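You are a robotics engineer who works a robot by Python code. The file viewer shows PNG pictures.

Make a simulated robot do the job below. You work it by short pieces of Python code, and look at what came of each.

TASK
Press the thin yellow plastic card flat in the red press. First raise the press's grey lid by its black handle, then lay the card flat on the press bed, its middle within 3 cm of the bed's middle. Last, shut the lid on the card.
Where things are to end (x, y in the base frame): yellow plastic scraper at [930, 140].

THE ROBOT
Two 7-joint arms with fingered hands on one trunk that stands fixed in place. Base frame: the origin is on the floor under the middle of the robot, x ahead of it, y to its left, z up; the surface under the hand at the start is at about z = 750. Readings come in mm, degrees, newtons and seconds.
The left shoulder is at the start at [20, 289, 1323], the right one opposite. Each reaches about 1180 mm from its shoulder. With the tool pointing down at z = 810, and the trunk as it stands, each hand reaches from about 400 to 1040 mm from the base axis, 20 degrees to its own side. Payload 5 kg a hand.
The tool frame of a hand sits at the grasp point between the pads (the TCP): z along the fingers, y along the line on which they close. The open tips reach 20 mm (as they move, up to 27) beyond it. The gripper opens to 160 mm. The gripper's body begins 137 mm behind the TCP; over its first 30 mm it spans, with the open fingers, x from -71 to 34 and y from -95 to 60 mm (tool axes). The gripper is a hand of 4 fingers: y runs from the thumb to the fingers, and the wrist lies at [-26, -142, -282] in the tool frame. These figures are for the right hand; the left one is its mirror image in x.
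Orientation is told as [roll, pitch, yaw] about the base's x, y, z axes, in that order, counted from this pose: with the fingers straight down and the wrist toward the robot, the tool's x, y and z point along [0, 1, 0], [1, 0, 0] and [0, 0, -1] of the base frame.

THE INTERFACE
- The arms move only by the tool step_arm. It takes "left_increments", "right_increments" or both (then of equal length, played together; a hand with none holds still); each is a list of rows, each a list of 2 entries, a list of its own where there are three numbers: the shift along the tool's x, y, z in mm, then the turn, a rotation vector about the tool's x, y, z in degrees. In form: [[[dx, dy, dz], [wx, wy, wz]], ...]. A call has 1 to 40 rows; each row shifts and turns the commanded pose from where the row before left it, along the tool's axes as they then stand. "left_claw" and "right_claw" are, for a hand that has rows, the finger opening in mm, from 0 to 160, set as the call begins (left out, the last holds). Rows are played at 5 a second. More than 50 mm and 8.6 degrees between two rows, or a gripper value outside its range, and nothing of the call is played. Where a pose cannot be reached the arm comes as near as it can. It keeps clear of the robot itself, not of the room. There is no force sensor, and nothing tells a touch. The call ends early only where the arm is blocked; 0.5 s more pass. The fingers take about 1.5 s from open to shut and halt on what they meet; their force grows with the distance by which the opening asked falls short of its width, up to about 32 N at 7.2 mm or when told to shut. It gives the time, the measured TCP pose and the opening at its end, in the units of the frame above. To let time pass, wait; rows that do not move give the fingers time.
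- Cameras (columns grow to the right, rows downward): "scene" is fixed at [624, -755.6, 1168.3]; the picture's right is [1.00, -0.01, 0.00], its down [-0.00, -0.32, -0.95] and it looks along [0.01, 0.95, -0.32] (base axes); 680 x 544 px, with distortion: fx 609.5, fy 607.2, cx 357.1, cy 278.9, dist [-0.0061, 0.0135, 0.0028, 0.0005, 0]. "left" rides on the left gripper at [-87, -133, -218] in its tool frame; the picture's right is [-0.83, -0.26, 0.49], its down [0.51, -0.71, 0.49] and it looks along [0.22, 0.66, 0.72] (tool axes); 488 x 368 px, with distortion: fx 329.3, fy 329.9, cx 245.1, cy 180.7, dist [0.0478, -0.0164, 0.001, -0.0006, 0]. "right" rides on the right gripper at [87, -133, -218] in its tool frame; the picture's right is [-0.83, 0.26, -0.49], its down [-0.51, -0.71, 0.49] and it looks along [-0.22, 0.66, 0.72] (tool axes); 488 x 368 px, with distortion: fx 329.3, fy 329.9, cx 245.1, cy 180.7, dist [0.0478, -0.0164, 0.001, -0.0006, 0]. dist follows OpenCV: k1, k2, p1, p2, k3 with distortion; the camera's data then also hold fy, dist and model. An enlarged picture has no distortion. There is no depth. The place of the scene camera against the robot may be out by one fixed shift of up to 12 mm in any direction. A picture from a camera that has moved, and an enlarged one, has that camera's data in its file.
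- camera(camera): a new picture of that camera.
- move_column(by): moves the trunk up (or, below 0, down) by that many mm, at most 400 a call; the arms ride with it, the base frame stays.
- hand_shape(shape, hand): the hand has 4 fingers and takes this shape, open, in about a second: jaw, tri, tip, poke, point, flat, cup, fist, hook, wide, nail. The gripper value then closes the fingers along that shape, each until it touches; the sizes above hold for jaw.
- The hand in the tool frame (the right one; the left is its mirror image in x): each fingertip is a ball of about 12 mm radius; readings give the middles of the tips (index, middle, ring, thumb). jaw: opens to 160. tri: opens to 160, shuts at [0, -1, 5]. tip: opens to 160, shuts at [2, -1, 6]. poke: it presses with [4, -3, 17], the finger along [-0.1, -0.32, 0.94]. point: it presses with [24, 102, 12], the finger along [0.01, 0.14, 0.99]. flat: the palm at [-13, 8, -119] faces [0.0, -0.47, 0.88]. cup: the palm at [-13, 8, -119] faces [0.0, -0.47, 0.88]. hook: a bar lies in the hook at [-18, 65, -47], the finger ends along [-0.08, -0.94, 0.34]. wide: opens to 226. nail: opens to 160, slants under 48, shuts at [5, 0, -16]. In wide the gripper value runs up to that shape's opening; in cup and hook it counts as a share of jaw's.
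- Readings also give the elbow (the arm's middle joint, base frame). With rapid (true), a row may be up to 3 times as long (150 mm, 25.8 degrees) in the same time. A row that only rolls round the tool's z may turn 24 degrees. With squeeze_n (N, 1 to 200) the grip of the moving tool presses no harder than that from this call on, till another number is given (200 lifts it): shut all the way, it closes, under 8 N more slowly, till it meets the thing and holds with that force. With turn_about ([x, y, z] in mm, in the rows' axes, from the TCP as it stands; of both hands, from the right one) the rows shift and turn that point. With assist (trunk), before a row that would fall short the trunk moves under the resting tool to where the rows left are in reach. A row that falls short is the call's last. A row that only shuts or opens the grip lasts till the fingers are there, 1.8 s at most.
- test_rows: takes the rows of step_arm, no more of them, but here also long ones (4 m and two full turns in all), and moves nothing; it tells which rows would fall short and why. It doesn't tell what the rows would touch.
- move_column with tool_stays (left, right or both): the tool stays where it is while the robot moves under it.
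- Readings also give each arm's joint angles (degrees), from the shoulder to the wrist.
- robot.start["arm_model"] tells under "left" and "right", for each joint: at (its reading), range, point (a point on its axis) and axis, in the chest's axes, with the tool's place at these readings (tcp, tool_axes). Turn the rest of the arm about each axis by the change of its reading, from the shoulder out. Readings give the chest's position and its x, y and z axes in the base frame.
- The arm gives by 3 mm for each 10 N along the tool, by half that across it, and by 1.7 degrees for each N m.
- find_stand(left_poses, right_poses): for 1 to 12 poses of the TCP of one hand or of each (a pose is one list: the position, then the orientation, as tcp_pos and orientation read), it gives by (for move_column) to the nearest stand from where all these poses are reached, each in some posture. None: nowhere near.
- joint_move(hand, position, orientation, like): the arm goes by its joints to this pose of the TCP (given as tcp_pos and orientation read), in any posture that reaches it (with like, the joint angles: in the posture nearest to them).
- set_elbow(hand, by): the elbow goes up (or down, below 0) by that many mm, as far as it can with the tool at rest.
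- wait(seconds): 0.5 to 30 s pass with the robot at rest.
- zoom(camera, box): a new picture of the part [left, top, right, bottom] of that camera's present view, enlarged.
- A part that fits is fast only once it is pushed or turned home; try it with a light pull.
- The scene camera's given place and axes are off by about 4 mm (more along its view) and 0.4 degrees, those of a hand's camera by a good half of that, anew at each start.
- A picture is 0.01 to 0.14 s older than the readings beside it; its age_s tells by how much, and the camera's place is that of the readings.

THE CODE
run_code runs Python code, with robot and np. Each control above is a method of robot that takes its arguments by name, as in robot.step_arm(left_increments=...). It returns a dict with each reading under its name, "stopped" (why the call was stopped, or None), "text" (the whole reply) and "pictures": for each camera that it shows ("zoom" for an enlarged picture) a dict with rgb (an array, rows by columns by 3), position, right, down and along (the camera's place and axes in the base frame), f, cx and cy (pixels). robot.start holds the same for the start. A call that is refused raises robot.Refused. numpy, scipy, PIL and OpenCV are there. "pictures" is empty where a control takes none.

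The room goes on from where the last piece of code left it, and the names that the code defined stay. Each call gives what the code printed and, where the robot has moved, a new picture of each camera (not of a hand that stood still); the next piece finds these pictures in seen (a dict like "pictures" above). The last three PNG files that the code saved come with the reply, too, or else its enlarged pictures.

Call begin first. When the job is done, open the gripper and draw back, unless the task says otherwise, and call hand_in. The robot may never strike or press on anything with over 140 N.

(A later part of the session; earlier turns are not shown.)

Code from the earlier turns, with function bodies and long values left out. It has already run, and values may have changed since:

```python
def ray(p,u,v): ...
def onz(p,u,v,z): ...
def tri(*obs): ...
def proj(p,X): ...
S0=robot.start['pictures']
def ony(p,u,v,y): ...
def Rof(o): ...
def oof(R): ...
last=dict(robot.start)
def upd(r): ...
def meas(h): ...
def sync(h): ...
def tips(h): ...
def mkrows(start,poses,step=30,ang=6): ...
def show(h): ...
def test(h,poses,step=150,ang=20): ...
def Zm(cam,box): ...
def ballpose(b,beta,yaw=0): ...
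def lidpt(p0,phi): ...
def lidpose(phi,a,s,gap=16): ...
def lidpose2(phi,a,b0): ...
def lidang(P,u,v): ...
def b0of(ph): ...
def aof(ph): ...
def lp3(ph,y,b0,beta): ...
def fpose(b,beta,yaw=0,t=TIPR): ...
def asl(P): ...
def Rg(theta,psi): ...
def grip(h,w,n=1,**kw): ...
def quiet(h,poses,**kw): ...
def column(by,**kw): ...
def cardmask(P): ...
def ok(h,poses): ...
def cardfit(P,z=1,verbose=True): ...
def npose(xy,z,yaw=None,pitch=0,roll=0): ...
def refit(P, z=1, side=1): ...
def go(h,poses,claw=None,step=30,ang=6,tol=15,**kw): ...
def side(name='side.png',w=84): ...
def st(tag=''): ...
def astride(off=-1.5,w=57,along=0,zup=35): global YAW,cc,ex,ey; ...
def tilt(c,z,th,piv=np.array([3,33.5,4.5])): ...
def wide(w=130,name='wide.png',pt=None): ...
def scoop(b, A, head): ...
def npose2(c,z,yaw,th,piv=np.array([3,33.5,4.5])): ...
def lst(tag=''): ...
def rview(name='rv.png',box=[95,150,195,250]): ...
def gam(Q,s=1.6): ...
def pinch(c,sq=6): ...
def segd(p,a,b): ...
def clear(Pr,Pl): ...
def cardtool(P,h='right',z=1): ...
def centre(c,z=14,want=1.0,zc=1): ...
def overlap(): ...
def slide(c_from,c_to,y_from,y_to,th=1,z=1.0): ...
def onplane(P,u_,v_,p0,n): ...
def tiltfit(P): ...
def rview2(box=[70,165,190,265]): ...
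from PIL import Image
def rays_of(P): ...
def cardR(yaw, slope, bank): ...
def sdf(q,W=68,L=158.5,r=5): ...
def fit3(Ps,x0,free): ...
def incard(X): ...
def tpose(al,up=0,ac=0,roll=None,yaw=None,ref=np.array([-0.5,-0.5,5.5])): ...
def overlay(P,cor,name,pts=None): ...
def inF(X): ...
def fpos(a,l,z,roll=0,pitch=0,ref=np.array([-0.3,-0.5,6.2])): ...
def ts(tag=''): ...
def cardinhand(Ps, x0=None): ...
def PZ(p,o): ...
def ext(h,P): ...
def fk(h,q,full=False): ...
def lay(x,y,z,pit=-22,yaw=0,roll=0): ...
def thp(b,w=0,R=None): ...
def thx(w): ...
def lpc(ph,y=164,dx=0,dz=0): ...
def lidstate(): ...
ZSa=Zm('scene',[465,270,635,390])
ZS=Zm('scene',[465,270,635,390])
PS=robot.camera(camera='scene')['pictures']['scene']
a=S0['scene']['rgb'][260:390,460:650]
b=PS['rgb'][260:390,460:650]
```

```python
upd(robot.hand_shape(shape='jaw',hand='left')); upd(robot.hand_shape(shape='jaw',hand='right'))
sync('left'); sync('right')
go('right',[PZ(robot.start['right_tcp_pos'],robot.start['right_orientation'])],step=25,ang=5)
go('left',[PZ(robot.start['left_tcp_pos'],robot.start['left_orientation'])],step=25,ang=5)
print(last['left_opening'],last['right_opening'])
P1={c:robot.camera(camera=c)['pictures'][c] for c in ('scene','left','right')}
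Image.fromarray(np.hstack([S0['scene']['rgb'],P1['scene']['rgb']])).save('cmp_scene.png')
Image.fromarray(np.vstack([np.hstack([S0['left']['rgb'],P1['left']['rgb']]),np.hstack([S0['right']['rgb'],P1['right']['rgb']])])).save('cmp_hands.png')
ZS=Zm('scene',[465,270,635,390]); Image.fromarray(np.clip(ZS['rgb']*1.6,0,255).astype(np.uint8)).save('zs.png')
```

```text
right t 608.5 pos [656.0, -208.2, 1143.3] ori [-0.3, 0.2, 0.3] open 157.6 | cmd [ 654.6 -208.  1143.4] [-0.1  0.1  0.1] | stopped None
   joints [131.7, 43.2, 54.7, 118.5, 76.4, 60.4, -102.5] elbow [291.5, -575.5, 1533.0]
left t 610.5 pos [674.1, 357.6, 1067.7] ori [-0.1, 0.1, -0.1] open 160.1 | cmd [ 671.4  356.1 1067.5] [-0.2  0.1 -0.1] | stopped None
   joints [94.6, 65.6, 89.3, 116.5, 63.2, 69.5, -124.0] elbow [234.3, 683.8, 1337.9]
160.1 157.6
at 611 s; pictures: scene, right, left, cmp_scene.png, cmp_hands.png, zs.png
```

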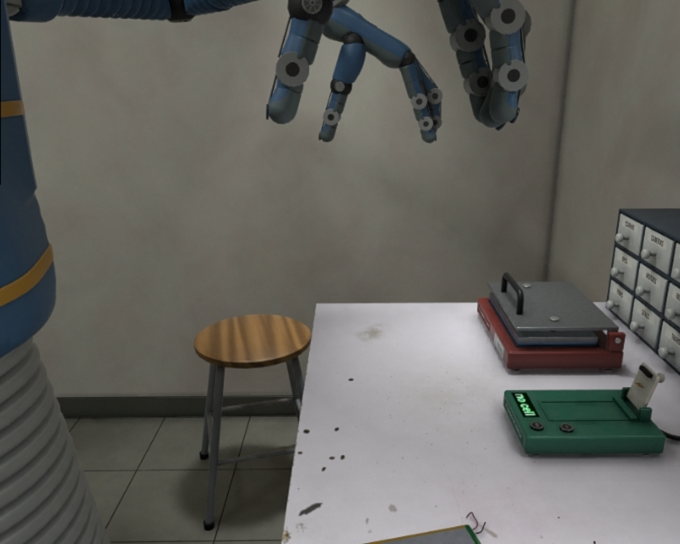

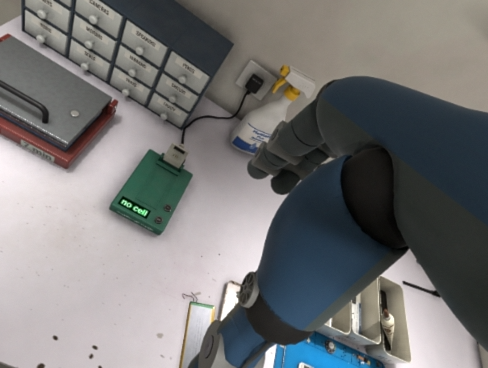

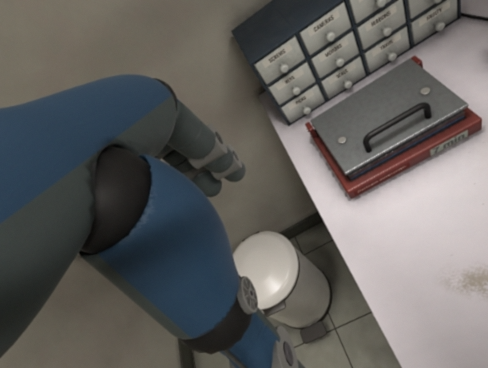

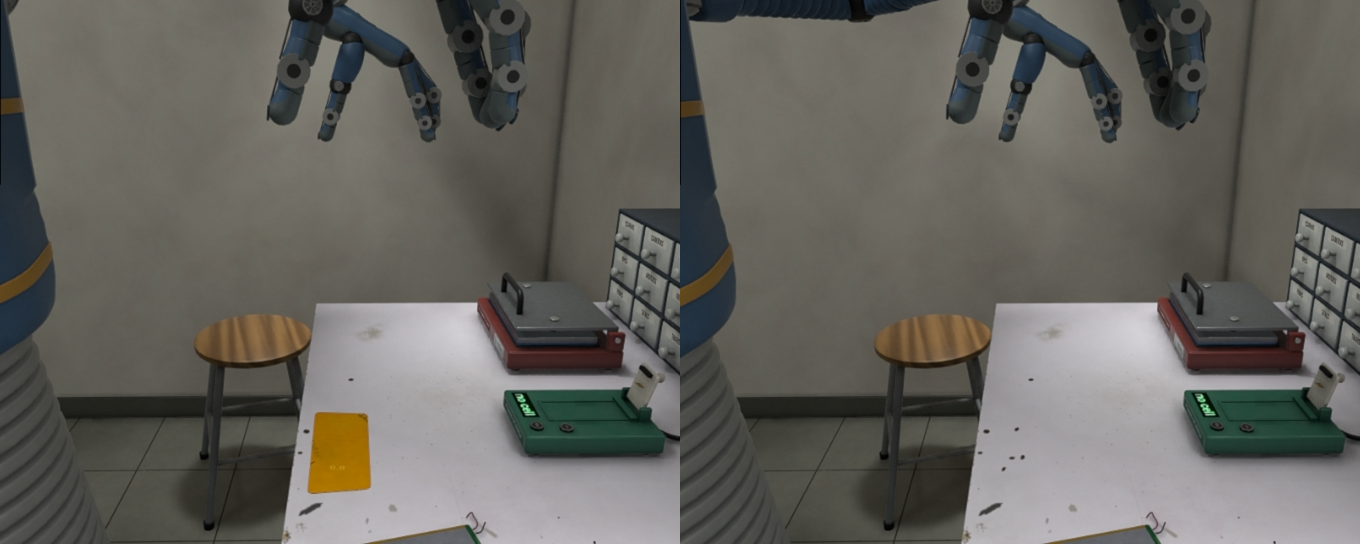

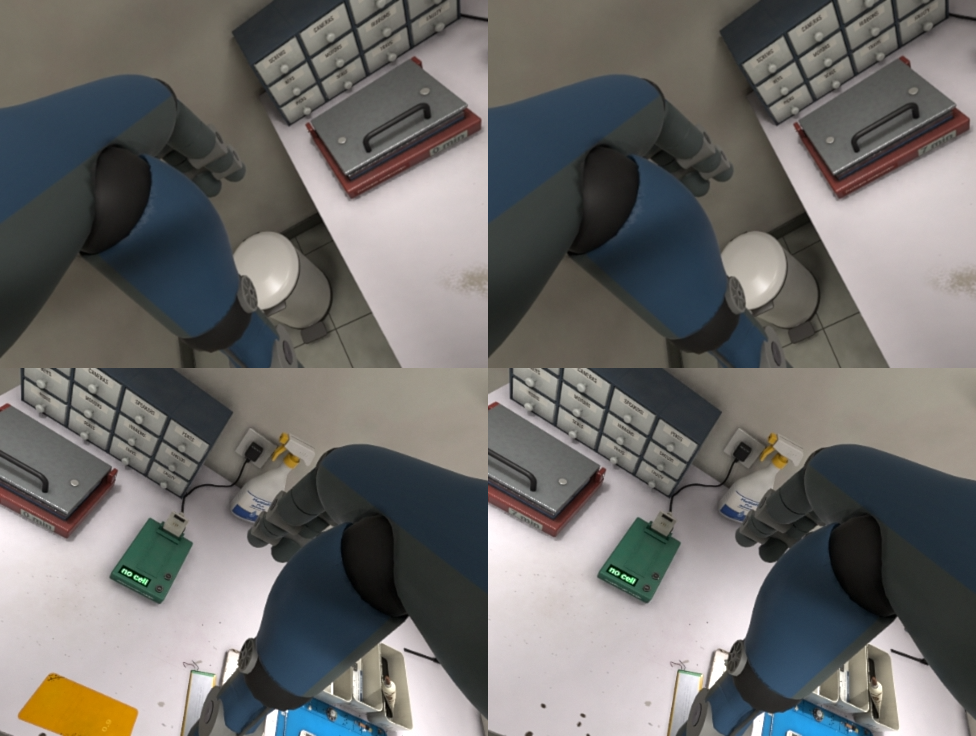

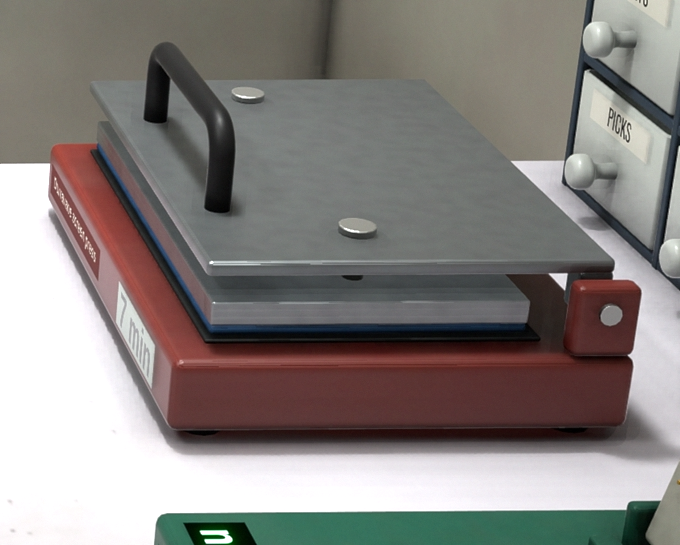

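Request:
hand_in()

```text
Handed in.
```

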